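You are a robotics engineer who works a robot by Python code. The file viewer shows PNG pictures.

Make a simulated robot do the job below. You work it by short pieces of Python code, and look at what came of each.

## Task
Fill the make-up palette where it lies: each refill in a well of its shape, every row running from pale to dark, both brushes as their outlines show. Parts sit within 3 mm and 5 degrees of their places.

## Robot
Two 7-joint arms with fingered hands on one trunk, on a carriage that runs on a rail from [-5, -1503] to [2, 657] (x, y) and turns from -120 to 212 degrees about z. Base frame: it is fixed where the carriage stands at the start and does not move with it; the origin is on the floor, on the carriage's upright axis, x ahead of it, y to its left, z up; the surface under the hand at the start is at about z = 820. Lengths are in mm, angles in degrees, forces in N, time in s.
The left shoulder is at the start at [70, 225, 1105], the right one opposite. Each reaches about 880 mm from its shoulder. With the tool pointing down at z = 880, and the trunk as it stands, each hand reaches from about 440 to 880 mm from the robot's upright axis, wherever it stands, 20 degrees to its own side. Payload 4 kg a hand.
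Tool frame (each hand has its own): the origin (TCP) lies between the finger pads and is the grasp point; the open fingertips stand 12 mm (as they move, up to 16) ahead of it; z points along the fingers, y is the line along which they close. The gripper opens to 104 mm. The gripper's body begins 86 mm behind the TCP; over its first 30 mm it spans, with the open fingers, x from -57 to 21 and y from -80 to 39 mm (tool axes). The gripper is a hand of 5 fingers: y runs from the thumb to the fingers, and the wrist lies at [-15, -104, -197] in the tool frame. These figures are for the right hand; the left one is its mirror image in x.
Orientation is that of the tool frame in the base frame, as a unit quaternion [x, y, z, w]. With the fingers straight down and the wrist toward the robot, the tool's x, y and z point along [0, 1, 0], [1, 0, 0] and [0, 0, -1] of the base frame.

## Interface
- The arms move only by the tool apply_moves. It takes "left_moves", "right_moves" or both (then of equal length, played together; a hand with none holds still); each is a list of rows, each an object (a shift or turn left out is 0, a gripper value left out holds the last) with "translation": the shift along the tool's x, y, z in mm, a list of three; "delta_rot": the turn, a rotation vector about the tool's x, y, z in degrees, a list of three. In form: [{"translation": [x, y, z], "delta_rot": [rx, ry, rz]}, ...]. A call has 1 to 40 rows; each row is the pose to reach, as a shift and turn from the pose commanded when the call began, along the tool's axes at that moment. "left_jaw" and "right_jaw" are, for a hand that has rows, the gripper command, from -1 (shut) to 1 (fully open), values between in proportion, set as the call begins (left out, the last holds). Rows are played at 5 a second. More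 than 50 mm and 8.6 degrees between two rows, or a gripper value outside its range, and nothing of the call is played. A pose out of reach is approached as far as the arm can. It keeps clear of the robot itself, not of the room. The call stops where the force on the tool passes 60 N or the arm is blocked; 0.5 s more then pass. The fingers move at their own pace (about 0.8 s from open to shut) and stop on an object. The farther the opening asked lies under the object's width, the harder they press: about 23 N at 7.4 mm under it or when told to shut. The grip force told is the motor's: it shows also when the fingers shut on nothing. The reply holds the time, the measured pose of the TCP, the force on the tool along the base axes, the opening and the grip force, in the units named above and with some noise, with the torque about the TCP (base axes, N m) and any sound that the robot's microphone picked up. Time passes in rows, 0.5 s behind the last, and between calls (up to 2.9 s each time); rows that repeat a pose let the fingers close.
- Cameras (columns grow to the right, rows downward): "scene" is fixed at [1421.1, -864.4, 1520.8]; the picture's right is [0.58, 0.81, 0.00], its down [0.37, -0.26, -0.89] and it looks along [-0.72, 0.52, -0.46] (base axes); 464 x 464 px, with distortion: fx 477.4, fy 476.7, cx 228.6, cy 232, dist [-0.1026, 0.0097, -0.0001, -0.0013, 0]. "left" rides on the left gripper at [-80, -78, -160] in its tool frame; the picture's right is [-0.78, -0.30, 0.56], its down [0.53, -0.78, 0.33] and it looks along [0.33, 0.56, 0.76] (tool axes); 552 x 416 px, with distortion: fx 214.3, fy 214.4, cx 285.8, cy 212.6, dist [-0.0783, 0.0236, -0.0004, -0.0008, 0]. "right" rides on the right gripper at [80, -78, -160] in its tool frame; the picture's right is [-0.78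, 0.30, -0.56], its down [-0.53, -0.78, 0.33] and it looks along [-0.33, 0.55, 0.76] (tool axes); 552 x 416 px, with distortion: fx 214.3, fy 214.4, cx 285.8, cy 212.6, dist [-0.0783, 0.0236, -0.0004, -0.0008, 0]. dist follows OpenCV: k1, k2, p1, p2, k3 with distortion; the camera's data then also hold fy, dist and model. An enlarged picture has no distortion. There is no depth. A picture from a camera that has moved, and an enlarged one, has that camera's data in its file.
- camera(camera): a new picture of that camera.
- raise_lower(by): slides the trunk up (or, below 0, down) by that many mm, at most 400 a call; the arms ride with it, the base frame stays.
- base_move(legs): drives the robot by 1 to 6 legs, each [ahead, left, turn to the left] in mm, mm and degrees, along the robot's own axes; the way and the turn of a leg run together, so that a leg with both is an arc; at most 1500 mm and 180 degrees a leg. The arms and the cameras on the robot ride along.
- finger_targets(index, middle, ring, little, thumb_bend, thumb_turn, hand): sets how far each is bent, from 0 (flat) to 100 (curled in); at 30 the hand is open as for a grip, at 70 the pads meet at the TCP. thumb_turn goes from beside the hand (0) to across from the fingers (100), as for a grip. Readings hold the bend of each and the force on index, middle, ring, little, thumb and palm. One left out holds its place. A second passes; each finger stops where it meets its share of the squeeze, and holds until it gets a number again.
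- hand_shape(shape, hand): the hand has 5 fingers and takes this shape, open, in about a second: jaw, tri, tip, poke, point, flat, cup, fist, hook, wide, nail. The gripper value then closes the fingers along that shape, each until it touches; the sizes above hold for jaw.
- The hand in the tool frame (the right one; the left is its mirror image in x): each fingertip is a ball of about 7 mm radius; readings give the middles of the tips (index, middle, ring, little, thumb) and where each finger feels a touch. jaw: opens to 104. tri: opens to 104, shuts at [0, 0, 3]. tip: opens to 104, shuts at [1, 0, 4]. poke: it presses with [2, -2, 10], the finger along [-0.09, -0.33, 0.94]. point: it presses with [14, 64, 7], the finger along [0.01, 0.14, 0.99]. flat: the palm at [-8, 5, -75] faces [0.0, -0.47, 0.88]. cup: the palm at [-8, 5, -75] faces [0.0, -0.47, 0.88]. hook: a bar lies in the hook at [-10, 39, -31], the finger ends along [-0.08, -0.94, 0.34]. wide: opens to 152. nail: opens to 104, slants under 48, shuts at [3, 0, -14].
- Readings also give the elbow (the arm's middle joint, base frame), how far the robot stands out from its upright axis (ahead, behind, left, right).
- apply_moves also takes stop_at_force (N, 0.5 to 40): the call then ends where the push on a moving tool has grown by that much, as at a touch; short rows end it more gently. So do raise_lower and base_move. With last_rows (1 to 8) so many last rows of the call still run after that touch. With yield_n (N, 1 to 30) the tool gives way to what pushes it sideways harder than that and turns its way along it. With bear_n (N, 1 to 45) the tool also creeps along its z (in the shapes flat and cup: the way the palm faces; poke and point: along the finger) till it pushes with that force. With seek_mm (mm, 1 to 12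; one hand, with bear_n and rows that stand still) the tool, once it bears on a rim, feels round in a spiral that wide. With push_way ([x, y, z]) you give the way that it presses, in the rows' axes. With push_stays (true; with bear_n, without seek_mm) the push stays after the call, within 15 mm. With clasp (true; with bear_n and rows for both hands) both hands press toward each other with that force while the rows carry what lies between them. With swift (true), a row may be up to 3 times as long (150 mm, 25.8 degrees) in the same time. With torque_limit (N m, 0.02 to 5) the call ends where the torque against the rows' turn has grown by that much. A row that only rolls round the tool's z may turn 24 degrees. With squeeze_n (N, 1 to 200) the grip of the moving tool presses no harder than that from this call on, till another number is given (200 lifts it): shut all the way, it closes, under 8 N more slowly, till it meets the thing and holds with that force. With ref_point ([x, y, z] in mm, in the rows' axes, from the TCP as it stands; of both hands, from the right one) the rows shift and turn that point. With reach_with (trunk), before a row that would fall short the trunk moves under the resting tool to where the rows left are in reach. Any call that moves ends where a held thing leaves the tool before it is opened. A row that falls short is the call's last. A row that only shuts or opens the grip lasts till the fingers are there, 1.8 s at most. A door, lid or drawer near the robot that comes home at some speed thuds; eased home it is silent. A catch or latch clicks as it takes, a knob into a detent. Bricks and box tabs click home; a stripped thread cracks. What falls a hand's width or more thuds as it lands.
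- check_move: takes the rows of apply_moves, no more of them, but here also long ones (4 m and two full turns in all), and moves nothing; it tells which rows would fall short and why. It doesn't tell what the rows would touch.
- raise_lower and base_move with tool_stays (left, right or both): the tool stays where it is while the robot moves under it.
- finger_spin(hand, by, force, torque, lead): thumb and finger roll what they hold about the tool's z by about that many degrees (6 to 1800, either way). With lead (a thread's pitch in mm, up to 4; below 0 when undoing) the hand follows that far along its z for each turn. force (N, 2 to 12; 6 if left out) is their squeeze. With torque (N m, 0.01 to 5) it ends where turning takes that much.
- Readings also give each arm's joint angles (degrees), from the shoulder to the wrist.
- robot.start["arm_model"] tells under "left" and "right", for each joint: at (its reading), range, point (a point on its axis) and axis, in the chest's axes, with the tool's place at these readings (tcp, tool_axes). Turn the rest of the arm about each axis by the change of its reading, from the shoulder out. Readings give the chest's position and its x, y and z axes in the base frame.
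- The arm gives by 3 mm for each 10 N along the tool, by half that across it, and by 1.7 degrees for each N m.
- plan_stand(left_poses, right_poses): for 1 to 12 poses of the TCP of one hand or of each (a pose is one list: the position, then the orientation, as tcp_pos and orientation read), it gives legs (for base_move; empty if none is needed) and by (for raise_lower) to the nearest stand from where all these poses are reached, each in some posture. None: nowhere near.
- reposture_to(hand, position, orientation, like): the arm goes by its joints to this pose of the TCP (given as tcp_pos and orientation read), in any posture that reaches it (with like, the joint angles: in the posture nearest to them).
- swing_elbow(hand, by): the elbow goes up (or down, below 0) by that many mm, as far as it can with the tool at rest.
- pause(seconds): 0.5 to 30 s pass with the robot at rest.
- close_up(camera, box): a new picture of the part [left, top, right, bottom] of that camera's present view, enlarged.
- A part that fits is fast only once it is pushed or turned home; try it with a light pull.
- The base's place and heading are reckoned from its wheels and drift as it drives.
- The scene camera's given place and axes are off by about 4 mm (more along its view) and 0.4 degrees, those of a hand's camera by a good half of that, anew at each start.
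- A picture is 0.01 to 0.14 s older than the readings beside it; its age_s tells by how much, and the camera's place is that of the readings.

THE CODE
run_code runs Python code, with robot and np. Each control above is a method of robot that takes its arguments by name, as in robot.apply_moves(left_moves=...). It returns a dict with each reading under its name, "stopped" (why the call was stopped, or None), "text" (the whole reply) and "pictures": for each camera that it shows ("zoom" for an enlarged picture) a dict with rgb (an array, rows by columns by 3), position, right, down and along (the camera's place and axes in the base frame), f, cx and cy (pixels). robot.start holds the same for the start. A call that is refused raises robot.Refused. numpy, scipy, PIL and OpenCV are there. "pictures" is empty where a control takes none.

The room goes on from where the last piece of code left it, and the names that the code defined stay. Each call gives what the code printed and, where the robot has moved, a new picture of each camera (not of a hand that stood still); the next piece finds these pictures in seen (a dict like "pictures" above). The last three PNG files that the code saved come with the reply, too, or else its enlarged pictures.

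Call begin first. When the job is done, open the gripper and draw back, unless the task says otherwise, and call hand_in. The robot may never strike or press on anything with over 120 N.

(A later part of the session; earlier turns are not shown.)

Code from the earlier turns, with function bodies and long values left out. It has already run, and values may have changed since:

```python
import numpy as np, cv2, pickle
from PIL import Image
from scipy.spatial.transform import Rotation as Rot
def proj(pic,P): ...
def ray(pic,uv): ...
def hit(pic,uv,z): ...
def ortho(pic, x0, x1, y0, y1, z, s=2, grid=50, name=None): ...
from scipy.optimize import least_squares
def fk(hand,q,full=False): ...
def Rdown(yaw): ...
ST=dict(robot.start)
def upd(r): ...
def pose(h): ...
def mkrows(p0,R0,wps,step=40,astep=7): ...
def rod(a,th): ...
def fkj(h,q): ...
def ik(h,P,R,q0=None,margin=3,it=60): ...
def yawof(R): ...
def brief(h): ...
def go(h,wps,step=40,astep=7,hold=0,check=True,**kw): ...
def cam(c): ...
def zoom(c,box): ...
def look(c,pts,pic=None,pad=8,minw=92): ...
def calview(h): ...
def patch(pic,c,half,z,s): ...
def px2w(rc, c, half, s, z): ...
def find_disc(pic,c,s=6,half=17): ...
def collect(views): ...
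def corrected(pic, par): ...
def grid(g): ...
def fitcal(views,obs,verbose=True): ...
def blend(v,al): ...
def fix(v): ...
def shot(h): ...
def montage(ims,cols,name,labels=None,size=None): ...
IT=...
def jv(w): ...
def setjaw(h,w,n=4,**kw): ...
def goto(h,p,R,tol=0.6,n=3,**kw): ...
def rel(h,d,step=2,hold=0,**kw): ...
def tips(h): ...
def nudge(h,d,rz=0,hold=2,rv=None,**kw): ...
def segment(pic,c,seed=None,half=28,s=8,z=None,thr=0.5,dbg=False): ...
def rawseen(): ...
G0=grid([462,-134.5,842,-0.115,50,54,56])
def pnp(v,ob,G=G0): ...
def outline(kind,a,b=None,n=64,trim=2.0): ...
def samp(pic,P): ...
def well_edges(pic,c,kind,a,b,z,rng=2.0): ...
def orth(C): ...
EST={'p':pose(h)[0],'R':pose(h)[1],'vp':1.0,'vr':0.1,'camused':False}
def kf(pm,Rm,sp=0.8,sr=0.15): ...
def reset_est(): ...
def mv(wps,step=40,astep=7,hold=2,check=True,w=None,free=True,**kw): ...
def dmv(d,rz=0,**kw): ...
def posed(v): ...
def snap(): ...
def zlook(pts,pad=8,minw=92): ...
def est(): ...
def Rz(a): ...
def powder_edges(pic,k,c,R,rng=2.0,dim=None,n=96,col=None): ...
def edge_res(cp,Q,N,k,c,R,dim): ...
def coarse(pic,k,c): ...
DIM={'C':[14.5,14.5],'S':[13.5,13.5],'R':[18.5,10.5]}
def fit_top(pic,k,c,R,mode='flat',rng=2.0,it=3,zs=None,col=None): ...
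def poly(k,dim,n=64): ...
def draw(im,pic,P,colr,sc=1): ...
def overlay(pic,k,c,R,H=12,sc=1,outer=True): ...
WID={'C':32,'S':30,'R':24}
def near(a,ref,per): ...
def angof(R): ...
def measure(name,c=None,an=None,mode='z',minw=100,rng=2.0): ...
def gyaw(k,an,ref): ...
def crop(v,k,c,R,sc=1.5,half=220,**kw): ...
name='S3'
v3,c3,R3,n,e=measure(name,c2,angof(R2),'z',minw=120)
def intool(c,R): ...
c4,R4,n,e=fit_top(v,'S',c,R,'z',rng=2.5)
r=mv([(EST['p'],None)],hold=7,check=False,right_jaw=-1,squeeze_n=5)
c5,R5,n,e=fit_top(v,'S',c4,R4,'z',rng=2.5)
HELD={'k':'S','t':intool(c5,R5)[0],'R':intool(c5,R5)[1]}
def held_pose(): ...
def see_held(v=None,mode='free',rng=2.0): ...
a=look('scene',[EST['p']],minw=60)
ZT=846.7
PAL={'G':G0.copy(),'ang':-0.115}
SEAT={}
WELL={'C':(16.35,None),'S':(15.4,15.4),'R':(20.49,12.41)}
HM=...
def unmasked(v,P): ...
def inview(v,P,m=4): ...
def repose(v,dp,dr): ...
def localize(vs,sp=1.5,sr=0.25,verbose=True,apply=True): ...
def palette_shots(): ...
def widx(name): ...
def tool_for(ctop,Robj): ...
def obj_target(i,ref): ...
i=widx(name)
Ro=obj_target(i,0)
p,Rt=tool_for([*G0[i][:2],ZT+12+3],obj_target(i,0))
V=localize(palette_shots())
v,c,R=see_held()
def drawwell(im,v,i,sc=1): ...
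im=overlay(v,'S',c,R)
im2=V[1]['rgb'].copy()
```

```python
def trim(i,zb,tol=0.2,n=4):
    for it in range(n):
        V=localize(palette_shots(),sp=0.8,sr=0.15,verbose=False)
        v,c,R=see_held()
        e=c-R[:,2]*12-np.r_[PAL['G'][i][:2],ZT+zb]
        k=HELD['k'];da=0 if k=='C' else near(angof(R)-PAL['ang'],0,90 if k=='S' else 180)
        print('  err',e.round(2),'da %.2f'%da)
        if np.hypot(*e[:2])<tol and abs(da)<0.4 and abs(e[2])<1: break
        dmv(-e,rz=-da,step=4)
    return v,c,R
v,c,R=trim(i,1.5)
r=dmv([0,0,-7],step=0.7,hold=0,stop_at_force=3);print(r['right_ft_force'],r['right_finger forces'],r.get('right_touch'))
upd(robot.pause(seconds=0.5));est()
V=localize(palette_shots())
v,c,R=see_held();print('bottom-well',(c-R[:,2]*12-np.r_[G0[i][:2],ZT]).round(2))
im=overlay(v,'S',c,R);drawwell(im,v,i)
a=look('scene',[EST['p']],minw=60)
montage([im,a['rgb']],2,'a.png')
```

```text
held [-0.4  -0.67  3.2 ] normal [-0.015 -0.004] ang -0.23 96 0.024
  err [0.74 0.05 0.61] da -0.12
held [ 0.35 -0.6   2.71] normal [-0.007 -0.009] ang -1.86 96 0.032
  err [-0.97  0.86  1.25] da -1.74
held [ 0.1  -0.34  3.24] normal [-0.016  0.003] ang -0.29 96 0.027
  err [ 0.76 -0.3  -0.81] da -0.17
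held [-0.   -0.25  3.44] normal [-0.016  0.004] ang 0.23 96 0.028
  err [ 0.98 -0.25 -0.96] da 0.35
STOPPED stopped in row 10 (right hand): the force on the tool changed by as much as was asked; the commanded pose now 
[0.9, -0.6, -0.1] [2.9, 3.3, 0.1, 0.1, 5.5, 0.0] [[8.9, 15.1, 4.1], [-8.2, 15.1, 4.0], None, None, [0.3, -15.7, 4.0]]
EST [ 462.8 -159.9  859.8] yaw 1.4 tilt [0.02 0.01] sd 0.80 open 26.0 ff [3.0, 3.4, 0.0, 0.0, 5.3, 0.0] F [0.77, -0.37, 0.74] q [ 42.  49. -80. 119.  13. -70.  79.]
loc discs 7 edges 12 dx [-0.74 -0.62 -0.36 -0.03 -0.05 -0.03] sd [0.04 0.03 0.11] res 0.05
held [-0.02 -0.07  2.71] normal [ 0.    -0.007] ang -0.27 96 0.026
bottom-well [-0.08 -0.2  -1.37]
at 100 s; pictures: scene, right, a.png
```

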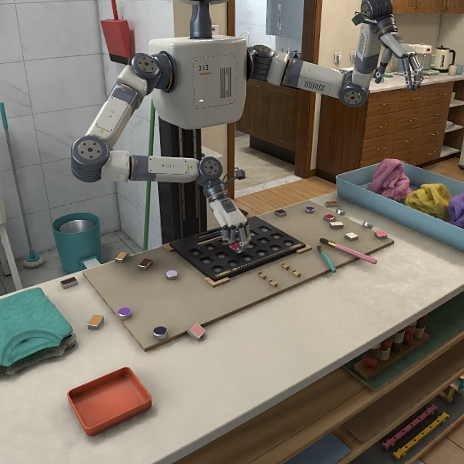

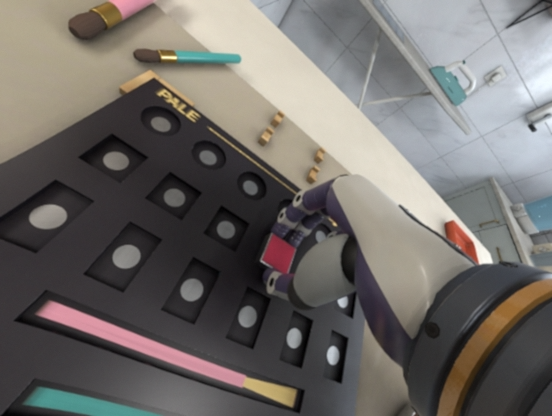

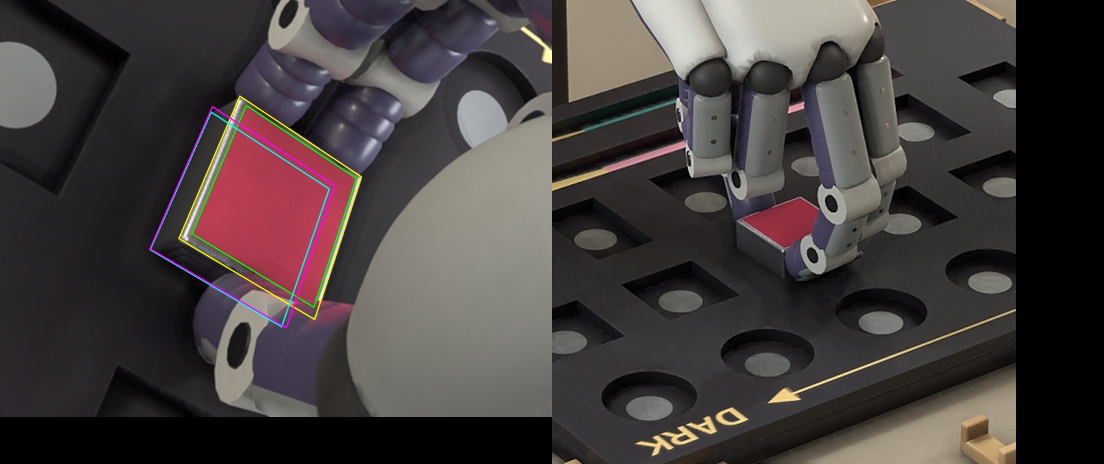

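```python
r=dmv([0,0,-1.5],step=0.5,hold=2);est();print(r.get('right_touch'))
V=localize(palette_shots())
v,c,R=see_held();print('bottom-well',(c-R[:,2]*12-np.r_[G0[i][:2],ZT]).round(2))
r=mv([(EST['p'],None)],hold=4,check=False,w=37);est()
dmv([0,0,25],step=8);est()
def check_seat(name,reg=True):
    i=widx(name);k=name[0]
    SEAT[i]=None
    V=localize(palette_shots())
    c=np.r_[PAL['G'][i][:2],853.7]
    v=zlook([c],minw=110)
    c,R,n,e=fit_top(v,k,c,Rz(PAL['ang']),'free',rng=2.5)
    print(name,'seat',(c-np.r_[PAL['G'][i][:2],ZT]).round(2),'normal',R[:2,2].round(3),'ang %.2f'%(angof(R)-PAL['ang']),n,'%.3f'%e)
    return v,c,R
v,c,R=check_seat(name)
im=overlay(v,'S',c,R,H=7);drawwell(im,v,i)
a=look('scene',[c],minw=60)
montage([im,a['rgb']],2,'a.png')
```

```text
EST [ 461.9 -159.8  858.6] yaw 1.3 tilt [0.02 0.01] sd 0.20 open 26.0 ff [3.1, 3.7, 0.0, 0.1, 7.5, 0.0] F [1.38, -0.82, 2.77] q [ 42.  49. -80. 119.  13. -70.  79.]
[[7.7, 14.3, 3.8], [-9.2, 13.6, 3.7], None, None, [-0.1, -17.9, 5.9]]
loc discs 7 edges 13 dx [0.06 0.05 1.17 0.03 0.02 0.04] sd [0.04 0.03 0.11] res 0.04
held [-0.1  -0.23  2.65] normal [-0.    -0.003] ang -0.42 96 0.027
bottom-well [-0.09 -0.19 -1.46]
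EST [ 462.  -159.7  859.9] yaw 1.4 tilt [0.019 0.011] sd 0.21 open 37.1 ff [0.0, 0.0, 0.0, 0.1, 3.3, 0.1] F [0.93, -0.23, 2.62] q [ 42.  49. -80. 119.  13. -70.  79.]
EST [ 462.  -159.5  884.8] yaw 1.4 tilt [0.019 0.011] sd 0.27 open 35.7 ff [0.0, 0.0, 0.0, 0.0, 0.1, 0.0] F [-0.11, -0.06, 0.09] q [ 44.  50. -79. 122.  15. -72.  78.]
loc discs 11 edges 14 dx [-1.19  0.18 -1.39 -0.04 -0.06  0.  ] sd [0.05 0.05 0.07] res 0.04
S3 seat [ 0.23 -0.71  7.32] normal [0.004 0.002] ang 0.51 90 0.019
at 104 s; pictures: scene, right, a.png
```

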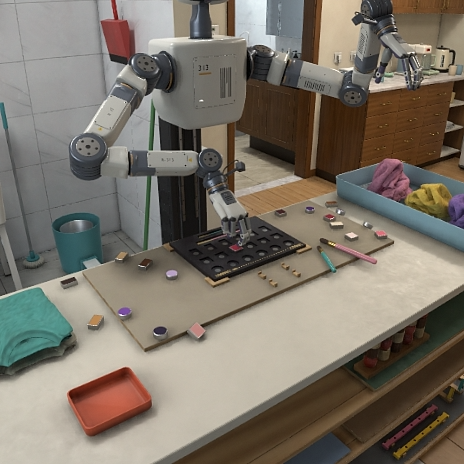

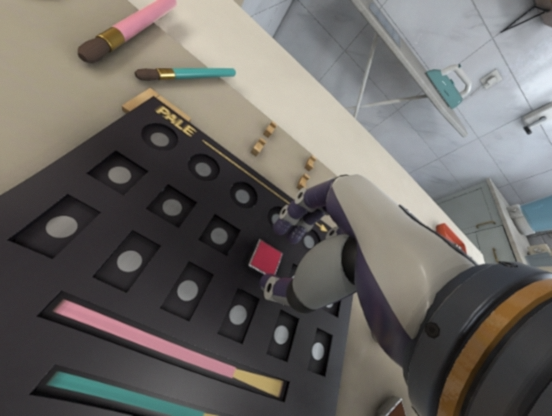

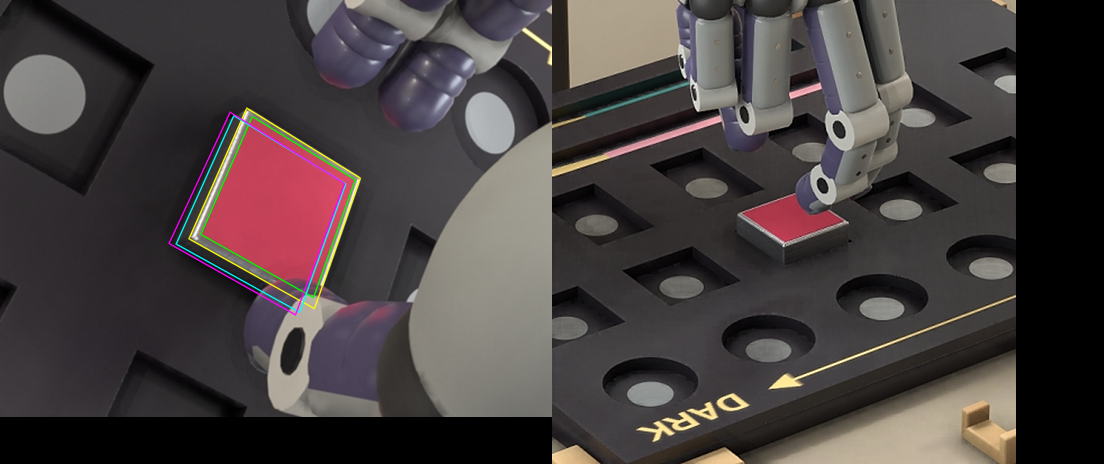

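```python
SEAT[9]=(np.array([0.15,-0.4,12.0]),0.4)
mv([((500,-200,910),Rdown(0)),((700,-440,905),Rdown(0))],w=46);est()
v=zlook([IT['S1']],minw=110)
K,ce,col=segment(v,np.array(IT['S1'],float))
ap=cv2.approxPolyDP(K[:,:2].astype(np.float32),2.0,True)[:,0];print(ap,ce)
Image.fromarray(v['rgb']).save('a.png')
def quadpose(v,k,ap,z):
    uv=proj(v,np.c_[ap,np.full(4,z)]);a,b=DIM[k];best=None
    area=np.sum(ap[:,0]*np.roll(ap[:,1],-1)-ap[:,1]*np.roll(ap[:,0],-1))
    if area<0: uv=uv[::-1];ap=ap[::-1]
    L=np.array([[a,b,0],[-a,b,0],[-a,-b,0],[a,-b,0]]);d=ap[0]-ap[1];an=np.degrees(np.arctan2(d[1],d[0]))
    out=[]
    for t in ([0,0],[30,0],[-30,0],[0,30],[0,-30]):
        f=lambda x:(proj(v,x[:3]+L@(Rot.from_rotvec(np.radians(x[3:])).as_matrix()@Rz(an)).T)-uv).ravel()
        s=least_squares(f,np.r_[ap.mean(0),z,t,0]);out.append((s.cost,s.x[:3],Rot.from_rotvec(np.radians(s.x[3:])).as_matrix()@Rz(an)))
    return sorted(out,key=lambda o:o[0])
for cost,c,R in quadpose(v,'S',ap,838):
    c,R,n,e=fit_top(v,'S',c,R,'free');print(round(cost,1),c.round(2),R[:,2].round(3),n,e)
```

```text
EST [ 700.6 -439.7  906.8] yaw 0.1 tilt [0.006 0.006] sd 0.73 open 43.6 ff [0.1, 0.1, 0.1, 0.1, 0.0, 0.1] F [0.3, -0.38, 0.24] q [ 62.  48. -72.  55.  72. -39.   8.]
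[[ 704.6875 -438.9375]
 [ 694.9375 -415.4375]
 [ 678.0625 -427.1875]
 [ 688.4375 -451.9375]] [ 691.44027054 -433.4486787   838.        ]
0.1 [ 691.46 -432.94  838.87] [0.481 0.201 0.853] 96 0.013636196270254253
0.1 [ 691.46 -432.94  838.87] [0.481 0.201 0.853] 96 0.013631720667552472
0.1 [ 691.46 -432.94  838.87] [0.481 0.201 0.853] 96 0.013635152991784416
0.1 [ 691.46 -432.94  838.87] [0.481 0.201 0.853] 96 0.01363805319634892
22.4 [ 693.6  -435.87  828.86] [-0.827  0.204  0.524] 89 0.22578725541375988
at 107 s; pictures: scene, right, a.png
```

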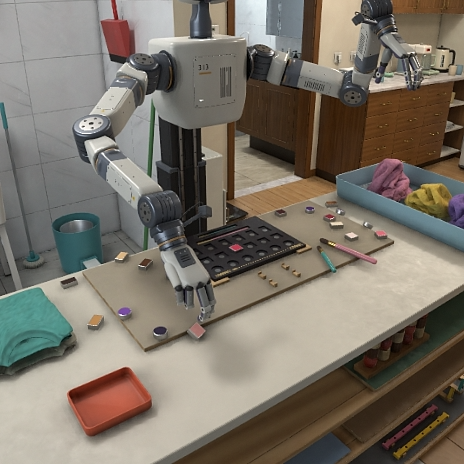

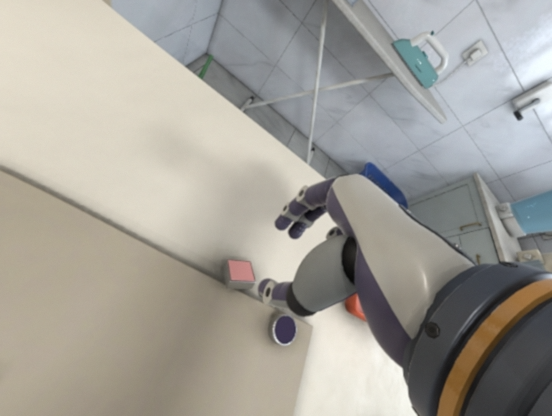

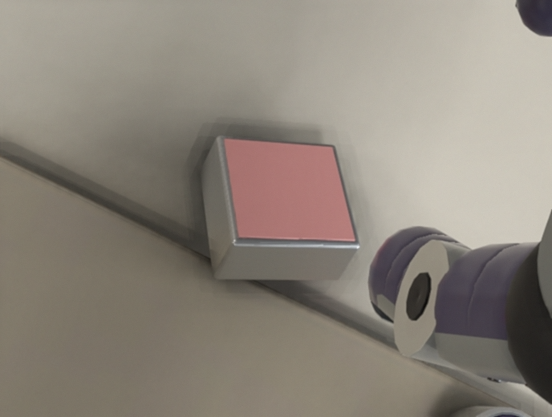

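```python
cost,c,R=quadpose(v,'S',ap,838)[0];cS1,RS1,n,e=fit_top(v,'S',c,R,'free')
print(RS1.round(3))
def Rtool(nrm,az):
    z=-np.array(nrm,float);z/=np.linalg.norm(z);y=np.array([np.cos(np.radians(az)),np.sin(np.radians(az)),0]);y-=z*(y@z);y/=np.linalg.norm(y)
    return np.c_[np.cross(y,z),y,z]
def reach(P,R,by=0,hd=0,cz=1288,q0=None,margin=4):
    Rb=Rz(hd);Pc=Rb.T@(np.array(P,float)-[0,by,cz]);best=None
    for s in ([q0] if q0 is not None else [])+[ST['right_joint angles'],[50,55,-70,100,30,-60,70],[50,60,-70,80,100,-50,-50]]:
        q,e=ik('right',Pc,Rb.T@R,s,margin)
        if best is None or e<best[1]: best=(q,e)
        if e<0.5: break
    return best
for az in(-67.3,112.7):
  for tilt in (0,10,20,31.5):
    nr=[np.sin(np.radians(tilt))*np.cos(np.radians(22.7)),np.sin(np.radians(tilt))*np.sin(np.radians(22.7)),np.cos(np.radians(tilt))]
    o=[]
    for by,hd,cz in [(0,0,1288),(0,0,1150),(-150,0,1150),(-100,25,1150),(-200,25,1150),(-300,40,1150),(-400,60,1150)]:
        q,e=reach(cS1,Rtool(nr,az),by,hd,cz);o.append(round(e))
    print(az,tilt,o)
Rg=Rtool(RS1[:,2],-67.3)
print(robot.plan_stand(right_poses=[[*map(float,cS1+RS1[:,2]*d),*map(float,Rot.from_matrix(Rg).as_quat())] for d in (0,40)])['text'])
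Rg=Rtool(RS1[:,2],112.7)
print(robot.plan_stand(right_poses=[[*map(float,cS1+RS1[:,2]*d),*map(float,Rot.from_matrix(Rg).as_quat())] for d in (0,40)])['text'])
```

```text
[[ 0.388  0.786  0.481]
 [-0.922  0.332  0.201]
 [-0.002 -0.521  0.853]]
-67.3 0 [0, 0, 0, 0, 0, 0, 0]
-67.3 10 [0, 0, 0, 0, 0, 0, 0]
-67.3 20 [23, 0, 0, 0, 0, 0, 0]
-67.3 31.5 [50, 17, 17, 0, 0, 0, 0]
112.7 0 [97, 71, 33, 0, 0, 0, 0]
112.7 10 [117, 91, 56, 9, 0, 0, 0]
112.7 20 [142, 117, 81, 31, 10, 0, 0]
112.7 31.5 [164, 138, 109, 57, 38, 1, 0]
legs: [[-0.5, -153.2, 0.0], [0.0, 0.0, 60.0]]
by: -200.0
legs: None
by: None
at 107 s; pictures: scene
```

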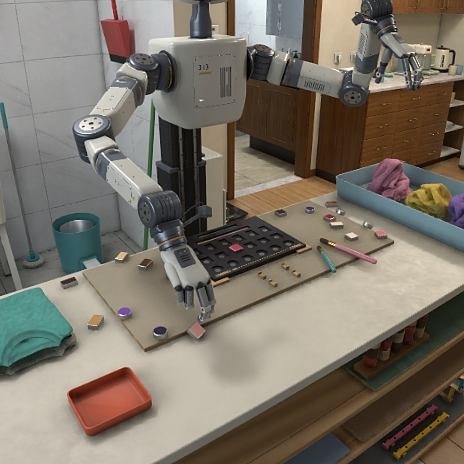

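```python
def nrm_of(tilt,az): return np.array([np.sin(np.radians(tilt))*np.cos(np.radians(az)),np.sin(np.radians(tilt))*np.sin(np.radians(az)),np.cos(np.radians(tilt))])
for cz in (1150,1120):
  for tilt in (20,23,26):
    nr=nrm_of(tilt,22.7)
    for d in (3,30):
        q,e=reach(cS1+nr*d,Rtool(nr,-67.3),0,0,cz);print(cz,tilt,d,q.round(),round(e,1),(fkj('right',q)[3][3]+[0,0,cz]).round())
mv([((680,-435,1060),Rdown(-40))]);est()
r=upd(robot.raise_lower(by=-160));print(r['stopped'],r['chest position']);reset_est();est()
```

```text
1150 20 3 [ 77.  22. -79.  30.  38. -90.  71.] 0.1 [ 385. -335. 1080.]
1150 20 30 [ 79.  20. -80.  26.  39. -90.  68.] 0.2 [ 391. -323. 1094.]
1150 23 3 [ 78.  17. -80.  19.  38. -88.  66.] 0.1 [ 394. -304. 1083.]
1150 23 30 [ 81.  10. -72.   7.  30. -85.  60.] 1.0 [ 404. -268. 1101.]
1150 26 3 [ 78.  10. -73.   6.  30. -84.  60.] 4.4 [ 403. -264. 1087.]
1150 26 30 [ 81.  11. -82.   9.  38. -87.  61.] 9.2 [ 403. -272. 1098.]
1120 20 3 [ 79.  24. -79.  33.  39. -93.  70.] 0.0 [ 384. -345. 1063.]
1120 20 30 [ 82.  22. -80.  29.  39. -94.  68.] 0.1 [ 390. -333. 1078.]
1120 23 3 [ 80.  20. -81.  25.  39. -92.  66.] 0.0 [ 392. -321. 1066.]
1120 23 30 [ 83.  15. -81.  17.  39. -91.  62.] 0.1 [ 401. -296. 1082.]
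1120 26 3 [ 81.  11. -82.   7.  38. -87.  59.] 0.4 [ 404. -268. 1071.]
1120 26 30 [ 84.   9. -82.   6.  38. -87.  57.] 6.2 [ 407. -256. 1085.]
EST [ 679.3 -435.4 1059. ] yaw -39.8 tilt [ 0.001 -0.005] sd 0.68 open 43.6 ff [0.1, 0.1, 0.0, 0.0, 0.0, 0.0] F [-0.36, -0.26, 0.28] q [ 76.  52. -72.  77.  47. -77.  65.]
None [-0.6, -0.0, 1131.1]
EST [ 679.3 -434.2  900. ] yaw -39.7 tilt [ 0.001 -0.006] sd 0.80 open 43.6 ff [0.1, 0.0, 0.0, 0.0, 0.1, 0.0] F [-0.36, -0.26, 0.28] q [ 76.  52. -73.  77.  47. -77.  65.]
at 111 s; pictures: scene, right, left
```

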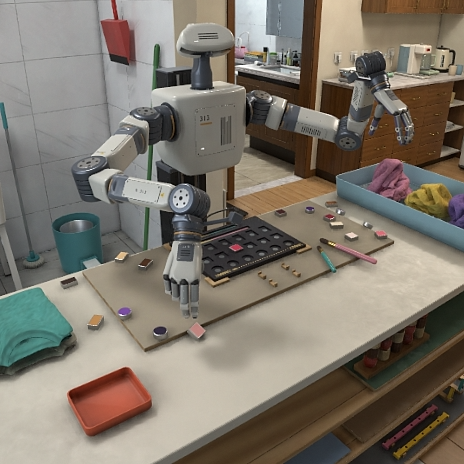

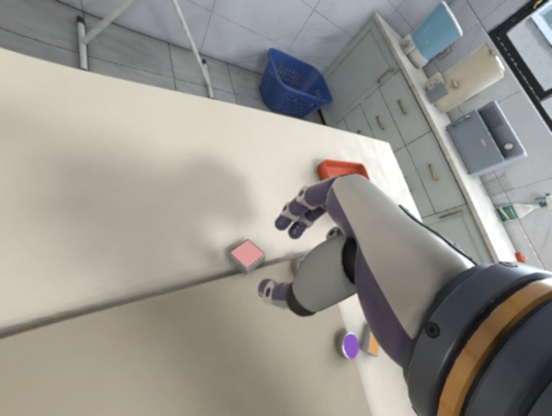

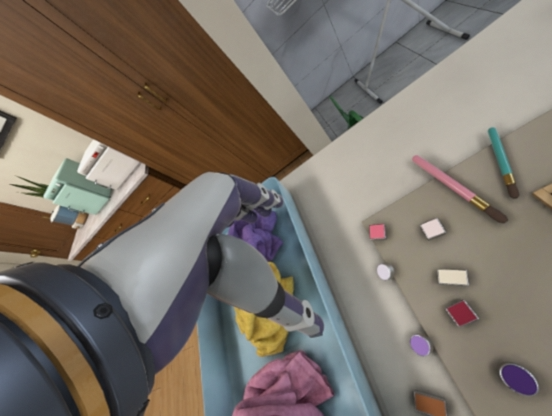

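```python
nr=nrm_of(21,22.7);Rg=Rtool(nr,-67.3)
mv([(cS1+nr*28,Rg)],step=20,astep=5,w=41);est()
v=zlook([cS1],minw=110)
K,ce,col=segment(v,cS1)
ap=cv2.approxPolyDP(K[:,:2].astype(np.float32),2.0,True)[:,0]
cost,c,R=quadpose(v,'S',ap,cS1[2])[0];c,R,n,e=fit_top(v,'S',c,R,'free');print(c.round(2),R.round(3),n,e)
dn=np.array([0.786,0.332,-0.521])
mv([(c+nr*12+dn*1,Rg)],step=8);est()
v=zlook([c],minw=110);c,R,n,e=fit_top(v,'S',c,R,'free');print(c.round(2),R[:,2].round(3),n,e)
mv([(c+nr*2+dn*1,Rg)],step=1.5,stop_at_force=3);est()
v=zlook([c],minw=130);c,R,n,e=fit_top(v,'S',c,R,'free');print(c.round(2),R[:,2].round(3),n,e,intool(c,R)[0].round(2))
a=look('scene',[c],minw=60)
montage([overlay(v,'S',c,R),a['rgb']],2,'a.png')
```

```text
EST [ 700.8 -429.1  864.4] yaw -67.7 tilt [-0.333 -0.138] sd 0.64 open 40.0 ff [0.0, 0.1, 0.0, 0.0, 0.1, 0.0] F [-0.26, -0.44, -0.23] q [ 81.  18. -80.  23.  38. -91.  66.]
Traceback (most recent call last):
  File "code30", line 7, in <module>
    cost,c,R=quadpose(v,'S',ap,cS1[2])[0];c,R,n,e=fit_top(v,'S',c,R,'free');print(c.round(2),R.round(3),n,e)
             ~~~~~~~~^^^^^^^^^^^^^^^^^
  File "code27", line 9, in quadpose
    uv=proj(v,np.c_[ap,np.full(4,z)]);a,b=DIM[k];best=None
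              ~~~~~^^^^^^^^^^^^^^^^^
ValueError: all the input array dimensions except for the concatenation axis must match exactly, but along dimension 0, the array at index 0 has size 6 and the array at index 1 has size 4
at 114 s; pictures: scene, right, 359_zoom.png
```

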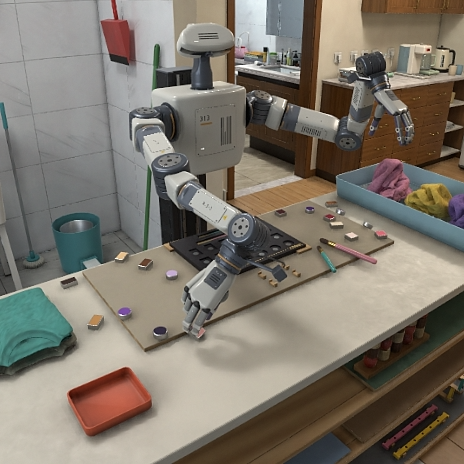

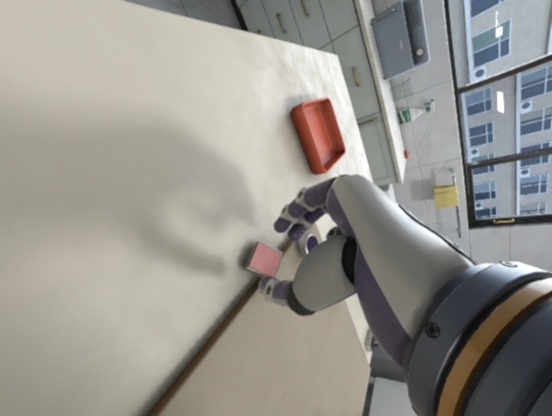

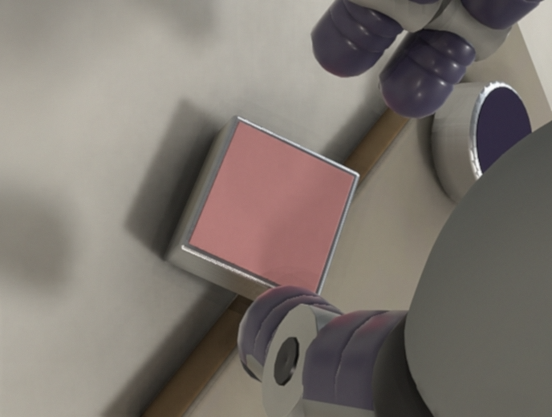

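```python
c,R,n,e=fit_top(v,'S',cS1,RS1,'free',rng=3,it=4);print(c.round(2),R.round(3),n,e)
assert n>70 and e<0.06
dn=np.array([0.786,0.332,-0.521])
mv([(c+nr*12+dn*1,Rg)],step=8);est()
v=zlook([c],minw=110);c,R,n,e=fit_top(v,'S',c,R,'free');print(c.round(2),R[:,2].round(3),n,e)
mv([(c+nr*2+dn*1,Rg)],step=1.5,stop_at_force=3);est()
v=zlook([c],minw=130);c,R,n,e=fit_top(v,'S',c,R,'free');print(c.round(2),R[:,2].round(3),n,e,intool(c,R)[0].round(2))
a=look('scene',[c],minw=60)
montage([overlay(v,'S',c,R),a['rgb']],2,'a.png')
```

```text
[ 690.97 -432.6   838.08] [[ 0.398  0.785  0.475]
 [-0.917  0.336  0.214]
 [ 0.008 -0.521  0.854]] 96 0.013774638045346954
EST [ 696.1 -430.8  848.8] yaw -67.3 tilt [-0.33  -0.137] sd 0.45 open 40.0 ff [0.1, 0.0, 0.0, 0.0, 0.0, 0.0] F [-0.06, 0.23, -0.17] q [ 79.  21. -79.  28.  38. -92.  68.]
[ 691.98 -432.93  838.26] [0.477 0.206 0.854] 96 0.013909710604806946
STOPPED stopped in row 9 (right hand): the force on the tool changed by as much as was asked; the commanded pose now l
EST [ 694.1 -432.5  841.5] yaw -67.4 tilt [-0.329 -0.134] sd 0.80 open 40.4 ff [0.1, 0.1, 0.0, 0.1, 0.2, 0.0] F [1.0, 0.79, 2.28] q [ 78.  22. -79.  29.  38. -92.  69.]
[ 692.13 -432.77  838.43] [0.474 0.196 0.859] 96 0.016070709264083938 [-0.83  0.17  3.62]
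at 117 s; pictures: scene, right, a.png
```

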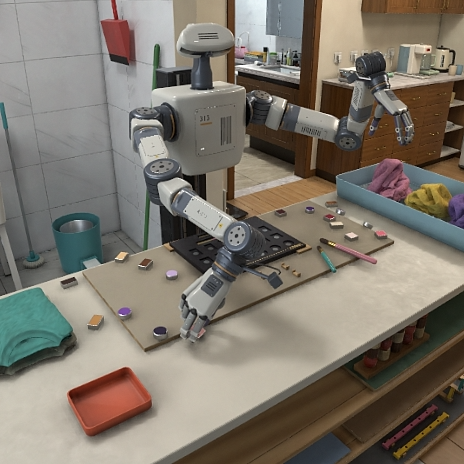

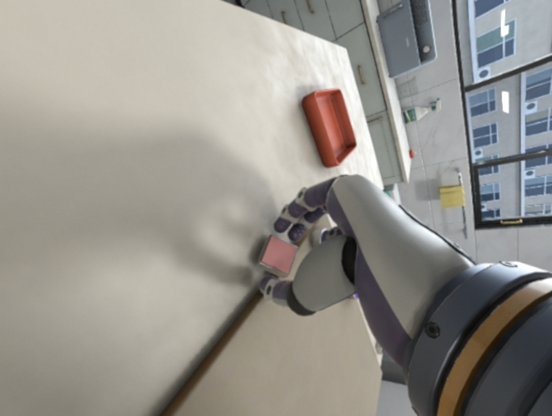

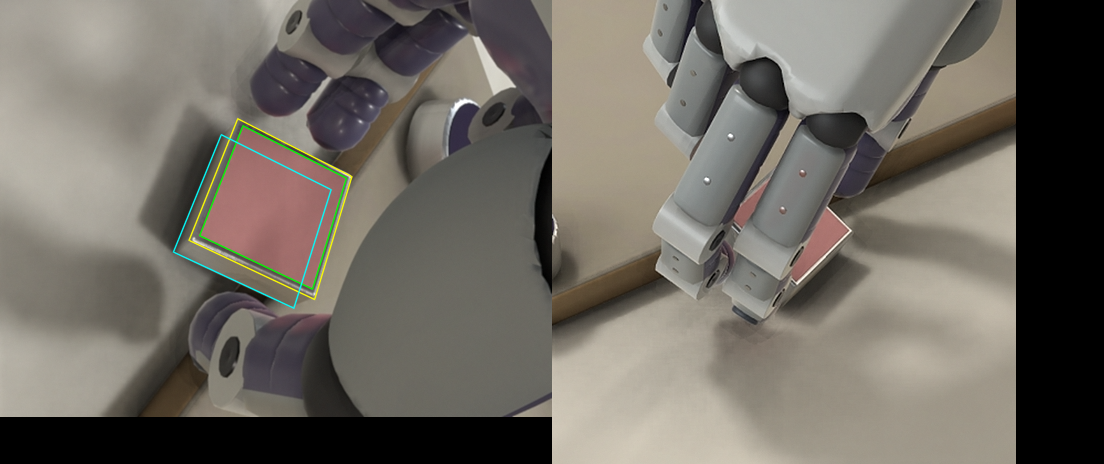

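```python
mv([(EST['p']+dn*0.8+nr*0.5,None)],check=False,hold=3,w=35);est()
mv([(EST['p']-nr*2.3,None)],check=False,step=0.6,stop_at_force=2.5);est()
v=zlook([c],minw=130);c,R,n,e=fit_top(v,'S',c,R,'free');print(c.round(2),R[:,2].round(3),n,e,intool(c,R)[0].round(2))
r=mv([(EST['p'],None)],hold=6,check=False,right_jaw=-1,squeeze_n=5);est();print(r.get('right_touch'))
HELD={'k':'S','t':intool(c,R)[0],'R':intool(c,R)[1]}
v,c,R=see_held(rng=2.5)
dmv([2,0,30],step=6);est()
v,c,R=see_held();print(HELD['R'].round(3))
a=look('scene',[c],minw=60)
montage([overlay(v,'S',c,R),a['rgb']],2,'a.png')
```

```text
EST [ 694.6 -431.9  841.5] yaw -67.4 tilt [-0.329 -0.133] sd 0.49 open 34.3 ff [0.1, 0.0, 0.0, 0.0, 0.0, 0.0] F [-0.21, -0.12, -0.08] q [ 78.  22. -79.  29.  38. -92.  69.]
EST [ 693.8 -432.4  839.2] yaw -67.4 tilt [-0.329 -0.133] sd 0.43 open 34.3 ff [0.0, 0.1, 0.0, 0.1, 0.0, 0.1] F [0.32, -0.07, 0.2] q [ 78.  22. -79.  29.  38. -91.  69.]
[ 691.25 -435.06  837.92] [0.447 0.129 0.885] 96 0.03128633244514489 [-2.7   1.46  2.46]
EST [ 693.8 -432.4  839.3] yaw -67.4 tilt [-0.329 -0.134] sd 0.42 open 25.9 ff [2.7, 2.2, 0.0, 0.0, 4.8, 0.0] F [-0.11, -0.22, 0.13] q [ 78.  22. -79.  29.  38. -91.  69.]
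[[9.1, 13.8, 3.5], [-8.6, 13.6, 3.7], None, None, [0.0, -16.3, 2.8]]
held [-1.65  0.07  2.56] normal [0.538 0.15 ] ang -69.46 84 0.032
EST [ 695.6 -432.5  869. ] yaw -67.4 tilt [-0.329 -0.134] sd 0.40 open 25.9 ff [2.7, 2.1, 0.1, 0.0, 4.8, 0.0] F [-0.04, 0.06, 0.18] q [ 80.  22. -78.  30.  38. -94.  68.]
held [-1.03 -1.08  1.25] normal [0.496 0.199] ang -66.82 96 0.026
[[ 0.013  0.98   0.2  ]
 [ 1.    -0.014  0.004]
 [ 0.007  0.199 -0.98 ]]
at 123 s; pictures: scene, right, a.png
```

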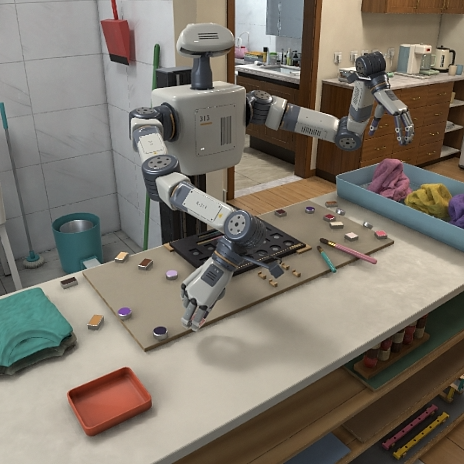

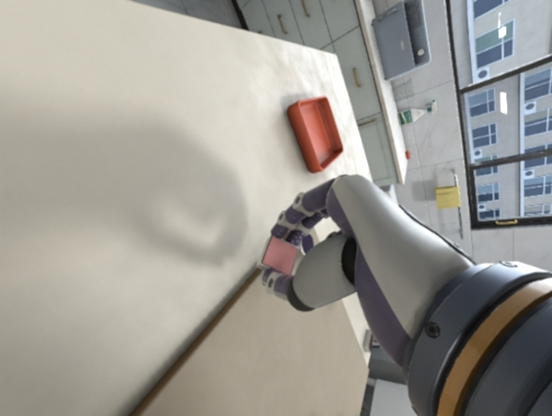

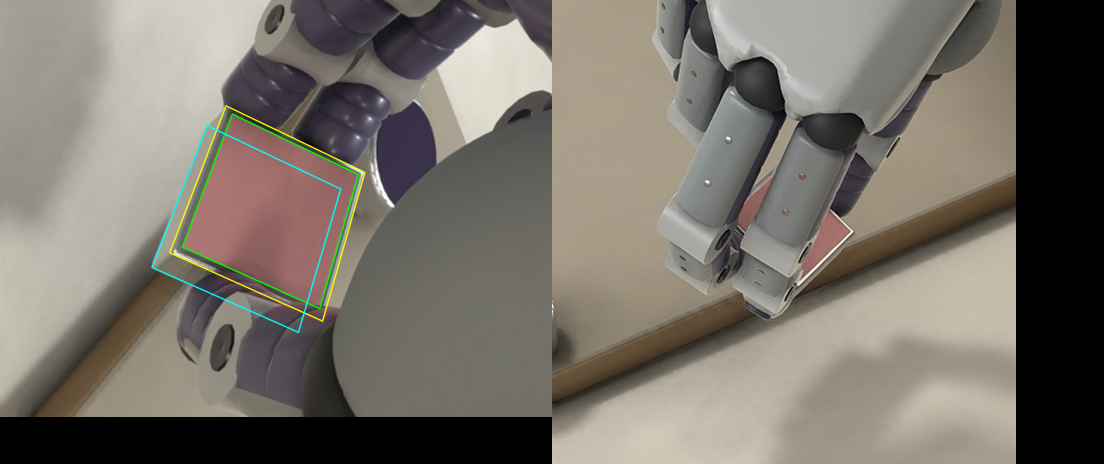

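```python
dmv([-30,5,20],step=15)
r=upd(robot.raise_lower(by=160));print(r['stopped'],r['chest position']);reset_est();est()
def setdown(xy,ref,zs=832):
    a=angof(Rdown(ref)@HELD['R']);Ro=Rz(a)
    p,Rt=tool_for([*xy,zs+12+45],Ro)
    mv([(np.r_[p[:2],max(p[2],EST['p'][2]-60)],Rt),(p,Rt)],step=30,astep=6);est()
    v,c,R=see_held()
    p,Rt=tool_for([*xy,zs+12+6],Ro);mv([(p,Rt)],step=10)
    dmv([0,0,-9],step=0.8,hold=0,stop_at_force=2.5);est()
    v,c,R=see_held();print(c.round(1))
    mv([(EST['p']+[0,0,0.5],None)],hold=4,check=False,w=44)
    dmv([0,0,30],step=10)
    return c,R
c,R=setdown((570,-410),0)
IT['S1']=[c[0],c[1],844]
v,c,R,n,e=measure('S1',IT['S1'],angof(R),'free',rng=3);print(c.round(2),R[:,2].round(3),angof(R),n,e)
Image.fromarray(overlay(v,'S',c,R)).save('a.png')
```

```text
None [1.6, -0.2, 1290.2]
EST [ 665.5 -427.8 1047.1] yaw -67.3 tilt [-0.329 -0.132] sd 0.80 open 24.8 ff [2.5, 1.8, 0.1, 0.0, 4.2, 0.0] F [-0.27, 0.09, -0.19] q [  80.   32.  -78.   50.   40. -103.   73.]
EST [ 571.1 -409.5  891.7] yaw -0.2 tilt [0.005 0.199] sd 0.74 open 25.0 ff [2.7, 2.0, 0.0, 0.1, 4.6, 0.0] F [0.14, -0.15, -0.19] q [ 50.  69. -73.  87.  72. -30.  26.]
held [-0.83 -0.96  1.59] normal [ 0.019 -0.022] ang 0.64 96 0.025
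STOPPED stopped in row 11 (right hand): the force on the tool changed by as much as was asked; the commanded pose now 
EST [ 572.2 -408.5  845.9] yaw -0.2 tilt [0.021 0.18 ] sd 0.80 open 25.0 ff [2.7, 2.2, 0.1, 0.1, 4.6, 0.0] F [-0.27, -0.21, -0.27] q [ 46.  66. -74.  82.  68. -24.  27.]
held [-1.04 -1.14  1.47] normal [-0.007  0.013] ang 0.06 96 0.023
[ 570.3 -408.9  844.6]
[ 570.59 -409.21  844.64] [0.003 0.002 1.   ] 0.3611649832736333 96 0.011854445825111526
at 139 s; pictures: scene, right, left, a.png
```

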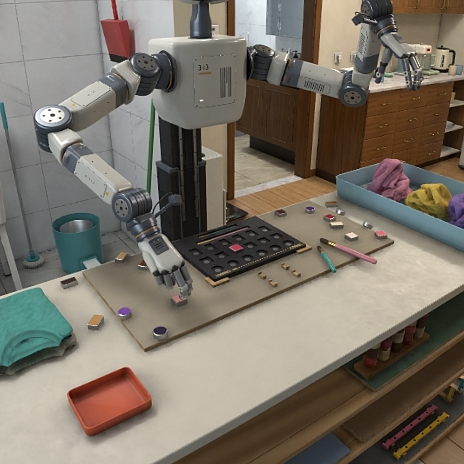

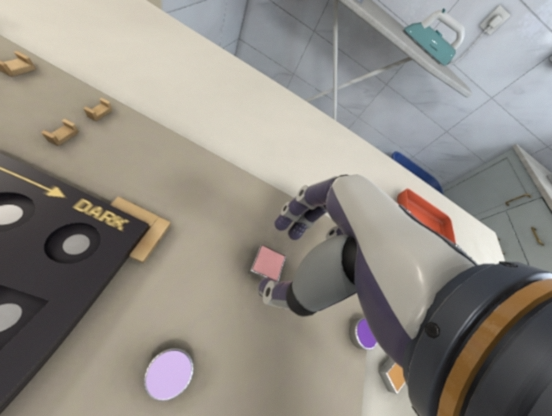

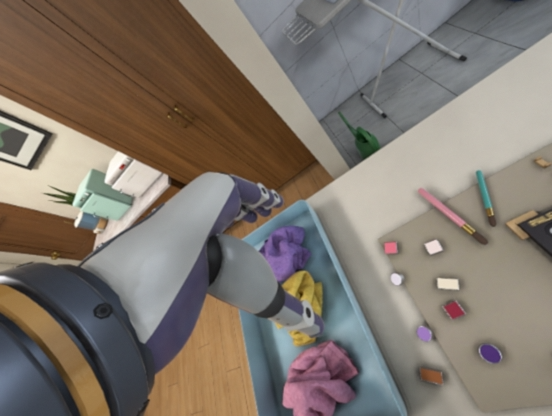

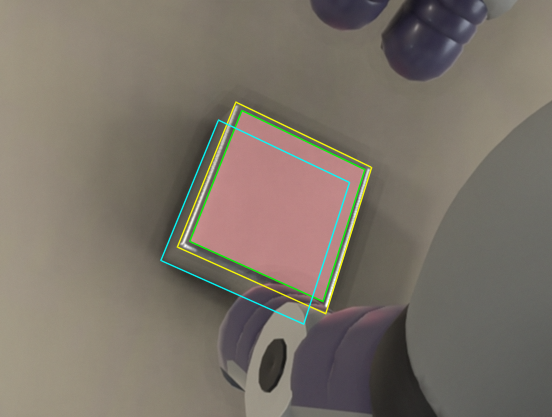

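```python
def segment(pic,c,seed=None,half=30,s=8,z=None):
    z=c[2] if z is None else z
    im=patch(pic,c,half,z,s).astype(np.float32); im=cv2.GaussianBlur(im,(0,0),1.0)
    n=im.shape[0];m=n//2
    col=np.median(im[m-2*s:m+2*s,m-2*s:m+2*s].reshape(-1,3),0) if seed is None else seed
    sc=(im@col)/(col@col)
    gr=np.sqrt(sum(cv2.Sobel(im[...,j],cv2.CV_32F,1,0)**2+cv2.Sobel(im[...,j],cv2.CV_32F,0,1)**2 for j in range(3)))/8
    mask=((np.linalg.norm(im-sc[...,None]*col,axis=2)<10)&(sc>0.72)&(sc<1.35)&(gr<4)).astype(np.uint8)
    mask=cv2.morphologyEx(mask,cv2.MORPH_OPEN,np.ones((9,9),np.uint8))
    nl,lab=cv2.connectedComponents(mask)
    l=np.bincount(lab[m-2*s:m+2*s,m-2*s:m+2*s].ravel(),minlength=nl);l[0]=0
    mask=(lab==l.argmax()).astype(np.uint8)
    cs,_=cv2.findContours(mask,cv2.RETR_EXTERNAL,cv2.CHAIN_APPROX_NONE)
    k=max(cs,key=cv2.contourArea)
    M=cv2.moments(k);ce=np.array([M['m10'],M['m01']])/M['m00']
    return px2w(k[:,0,:],c,half,s,z),px2w(ce,c,half,s,z),col
PICS=[]
def travel(p,R,w=None,zmin=893,via=[]):
    p=np.array(p,float);p0=EST['p'];wps=[]
    if p0[2]<zmin-2: wps.append((np.r_[p0[:2],zmin],None))
    wps+=via
    if p[2]<zmin-2: wps.append((np.r_[p[:2],zmin],R))
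    wps.append((p,R))
    return mv(wps,w=w,step=35,astep=7)
def pick(name,ref,gz=3.4,wopen=None,an=None,via=[]):
    global HELD
    k=name[0];c=np.array(IT[name],float);wopen=wopen or WID[k]+13
    R0=Rdown(ref)
    if an is None:
        travel(c+[0,0,58]+R0@[-6,6,0],R0,w=wopen+10,via=via)
        v=zlook([c],minw=110);c,an,wh,col=coarse(v,k,c);print(name,'coarse',c.round(1),round(an,1),np.round(wh,1))
        assert abs(wh[0]-2*DIM[k][0])<3 and abs(wh[1]-2*DIM[k][1])<3
        c,R,n,e=fit_top(v,k,c,Rz(an),'free');print('  fit',c.round(1),R[:2,2].round(3),n,'%.3f'%e)
        assert n>60 and e<0.08 and np.hypot(*R[:2,2])<0.08
        c,R,n,e=fit_top(v,k,c,Rz(angof(R)),'z');an=angof(R)
    yaw=gyaw(k,an,ref);Rg=Rdown(yaw)
    mv([(c+[0,0,35],Rg),(c+[0,0,17],Rg)],step=15,w=wopen)
    v,c,R,n,e=measure(name,c,an,'z',minw=110,rng=2.5);print('  near',c.round(1),'%.1f'%angof(R),n,'%.3f'%e)
    assert n>60 and e<0.08
    Rg=Rdown(gyaw(k,angof(R),ref))
    r=mv([(c+[0,0,gz]+Rg@[0,0.6,0],Rg)],step=2.5,stop_at_force=4,check=False)
    assert not r['stopped']
    v,c,R,n,e=measure(name,c,angof(R),'z',minw=110);t=intool(c,R)[0];print('  down',t.round(2),n,'%.3f'%e)
    d=t-np.array([0,-0.6,gz])
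    if abs(d[2])>0.4 or np.hypot(*d[:2])>0.9: dmv(EST['R']@d)
    r=mv([(EST['p'],None)],hold=6,check=False,right_jaw=-1,squeeze_n=5)
    print('  grip',r['right_opening'],r['right_finger forces'])
    assert abs(r['right_opening']-WID[k]+3)<5 and r['right_finger forces'][4]>2
    HELD={'k':k,'t':intool(c,R)[0],'R':intool(c,R)[1]}
    dmv([0,0,24],step=8)
    v,c,R=see_held(rng=2.8)
    PICS.append(crop(v,k,c,R,1,200))
def see_held(v=None,mode='free',rng=2.0):
    c,R=held_pose()
    if v is None: v=zlook([c],minw=110);c,R=held_pose()
    c,R,n,e=fit_top(v,HELD['k'],c,R,mode,rng=rng)
    HELD['t'],HELD['R']=intool(c,R);HELD['q']=(n,e)
    print('  held',HELD['t'].round(2),'normal',R[:2,2].round(3),'ang %.2f'%angof(R),n,'%.3f'%e)
    assert n>40 and e<0.12
    return v,c,R
def err(i,c,R,zb=0):
    k=HELD['k'];nn=R[:,2]*0.6+np.array([0,0,0.4])
    e=c-nn*12-np.r_[PAL['G'][i][:2],ZT+zb]
    da=0 if k=='C' else near(angof(R)-PAL['ang'],0,90 if k=='S' else 180)
    return e,da
def approach(name,ref,via=[]):
    i=widx(name);k=name[0];G=PAL['G']
    Rt=Rdown(ref)
    if k!='C':
        a=angof(Rt@HELD['R']);Rt=Rdown(ref+near(PAL['ang'],a,90 if k=='S' else 180)-a)
    p=np.r_[G[i][:2],ZT+12+30]-Rt@HELD['t']
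    travel(p,Rt,zmin=900,via=via)
    localize(palette_shots())
    v,c,R=see_held()
    e,da=err(i,c,R,3)
    Rt=Rdown(yawof(EST['R'])-da)
    if np.hypot(*R[:2,2])>0.04:
        ax=np.cross(R[:,2],[0,0,1]);Rt=Rot.from_rotvec(ax*0.7).as_matrix()@Rz(-da)@EST['R'];print('  levelling')
    mv([(np.r_[G[i][:2],ZT+12+3]-Rt@HELD['t'],Rt)],step=8,check=False)
def insert(name,tries=3):
    i=widx(name);k=name[0]
    for t in range(tries):
        for it in range(3):
            localize(palette_shots(),sp=0.8,sr=0.15,verbose=(it==0 and t==0))
            v,c,R=see_held();e,da=err(i,c,R,2);print('  err',e.round(2),'da %.2f'%da)
            if np.hypot(*e[:2])<0.5 and abs(da)<1 or it==2: break
            dmv(-e*0.85,rz=-da*0.85,step=4)
        dmv([-e[0]*0.8,-e[1]*0.8,-e[2]-0.8],rz=-da*0.7,step=4,hold=0)
        r=dmv([0,0,-6.5],step=0.7,hold=0,stop_at_force=3)
        upd(robot.pause(seconds=0.5))
        localize(palette_shots(),verbose=False)
        v,c,R=see_held();e,da=err(i,c,R);print('  in',e.round(2),'da %.2f'%da,ST['right_mean force'],ST['right_finger forces'])
        if e[2]<-1.0 and np.hypot(*e[:2])<0.9 and np.hypot(*R[:2,2])<0.06: return True
        dmv([0,0,2-e[2]],step=2)
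    return False
def release(name,dw=7):
    i=widx(name);k=name[0]
    mv([(EST['p']+[0,0,0.4],None)],hold=4,check=False,w=WID[k]+dw)
    dmv([0,0,32],step=8)
    v,c,R=check_seat(name)
    d=c-np.r_[PAL['G'][i][:2],ZT]
    im=overlay(v,k,c,R,H=7);drawwell(im,v,i);u=proj(v,c).astype(int);PICS.append(im[max(0,u[1]-200):u[1]+200,max(0,u[0]-200):u[0]+200])
    ok=d[2]<8.4 and np.hypot(*R[:2,2])<0.04
    if ok: SEAT[i]=(np.r_[np.clip(d[:2]*0.7,-.4,.4),12.0],0 if k=='C' else near(angof(R)-PAL['ang'],0,90))
    print(name,'SEATED' if ok else 'NOT SEATED')
    return ok
def place(name,ref,via=[]):
    approach(name,ref,via)
    assert insert(name)
    assert release(name)
def show():
    a=look('scene',[[330,30,847],[330,-300,847],[555,30,847],[555,-300,847]],pad=0)
    if PICS: montage(PICS,4,'a.png')
    Image.fromarray(a['rgb']).save('b.png');PICS.clear()
IT['S1']=list(c)
try:
    pick('S1',0,an=angof(R));place('S1',0)
finally: show()
```

```text
near [ 570.3 -409.4  844.3] 0.3 96 0.015
  down [-0.62 -0.96  3.6 ] 96 0.020
  grip 26.3 [1.7, 3.3, 0.0, 0.0, 5.0, 0.0]
  held [-6.31  5.45 15.86] normal [0.046 0.154] ang -1.48 81 0.049
loc discs 4 edges 7 dx [-0.69 -0.59  0.11 -0.1  -0.02 -0.09] sd [0.12 0.15 0.14] res 0.13
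  held [-4.62  3.13 12.03] normal [0.013 0.131] ang 0.89 89 0.052
  levelling
loc discs 3 edges 7 dx [ 0.26 -0.45 -0.01 -0.01 -0.02 -0.04] sd [0.06 0.08 0.16] res 0.04
  held [-3.27  2.08  9.69] normal [0.083 0.01 ] ang -3.05 93 0.092
  err [-1.24  0.64  3.38] da -2.93
  held [-2.61  1.38  8.3 ] normal [ 0.123 -0.01 ] ang -1.52 93 0.098
  err [-1.23  0.98  2.3 ] da -1.41
  held [-2.63  1.42  8.32] normal [ 0.116 -0.007] ang -0.16 93 0.100
  err [ 0.67 -0.07  0.77] da -0.04
  held [-3.56  2.34  9.33] normal [ 0.091 -0.032] ang -0.10 93 0.092
  in [ 1.73 -0.65 -6.82] da 0.02 [1.51, -0.68, 1.33] [2.5, 4.1, 0.0, 0.0, 4.8, 0.0]
  held [-3.09  1.89  9.43] normal [ 0.126 -0.039] ang 0.82 94 0.116
  err [-0.26 -0.37  0.19] da 0.93
  held [-2.97  2.14  9.85] normal [0.075 0.048] ang -0.72 95 0.074
  in [ 1.14 -0.24 -5.28] da -0.60 [0.88, -0.08, 0.59] [2.1, 3.6, 0.0, 0.0, 4.6, 0.1]
  held [-3.2   2.25 10.01] normal [0.072 0.01 ] ang -0.57 96 0.088
  err [ 1.37 -0.21 -1.11] da -0.45
  held [-2.42  0.84  7.21] normal [ 0.104 -0.033] ang 0.71 96 0.098
  err [-1.83  0.35  2.69] da 0.83
  held [-2.53  1.01  7.41] normal [ 0.097 -0.031] ang 0.19 96 0.087
  err [0.14 0.23 0.07] da 0.30
  held [-3.9   3.07 10.64] normal [ 0.067 -0.014] ang -0.67 93 0.080
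  in [ 2.35 -1.09 -8.03] da -0.56 [1.75, -0.5, 1.39] [2.5, 3.9, 0.1, 0.0, 4.7, 0.0]
Traceback (most recent call last):
  File "code34", line 118, in <module>
    pick('S1',0,an=angof(R));place('S1',0)
                             ~~~~~^^^^^^^^
  File "code34", line 110, in place
    assert insert(name)
           ~~~~~~^^^^^^
AssertionError
at 167 s; pictures: scene, right, a.png, b.png
```

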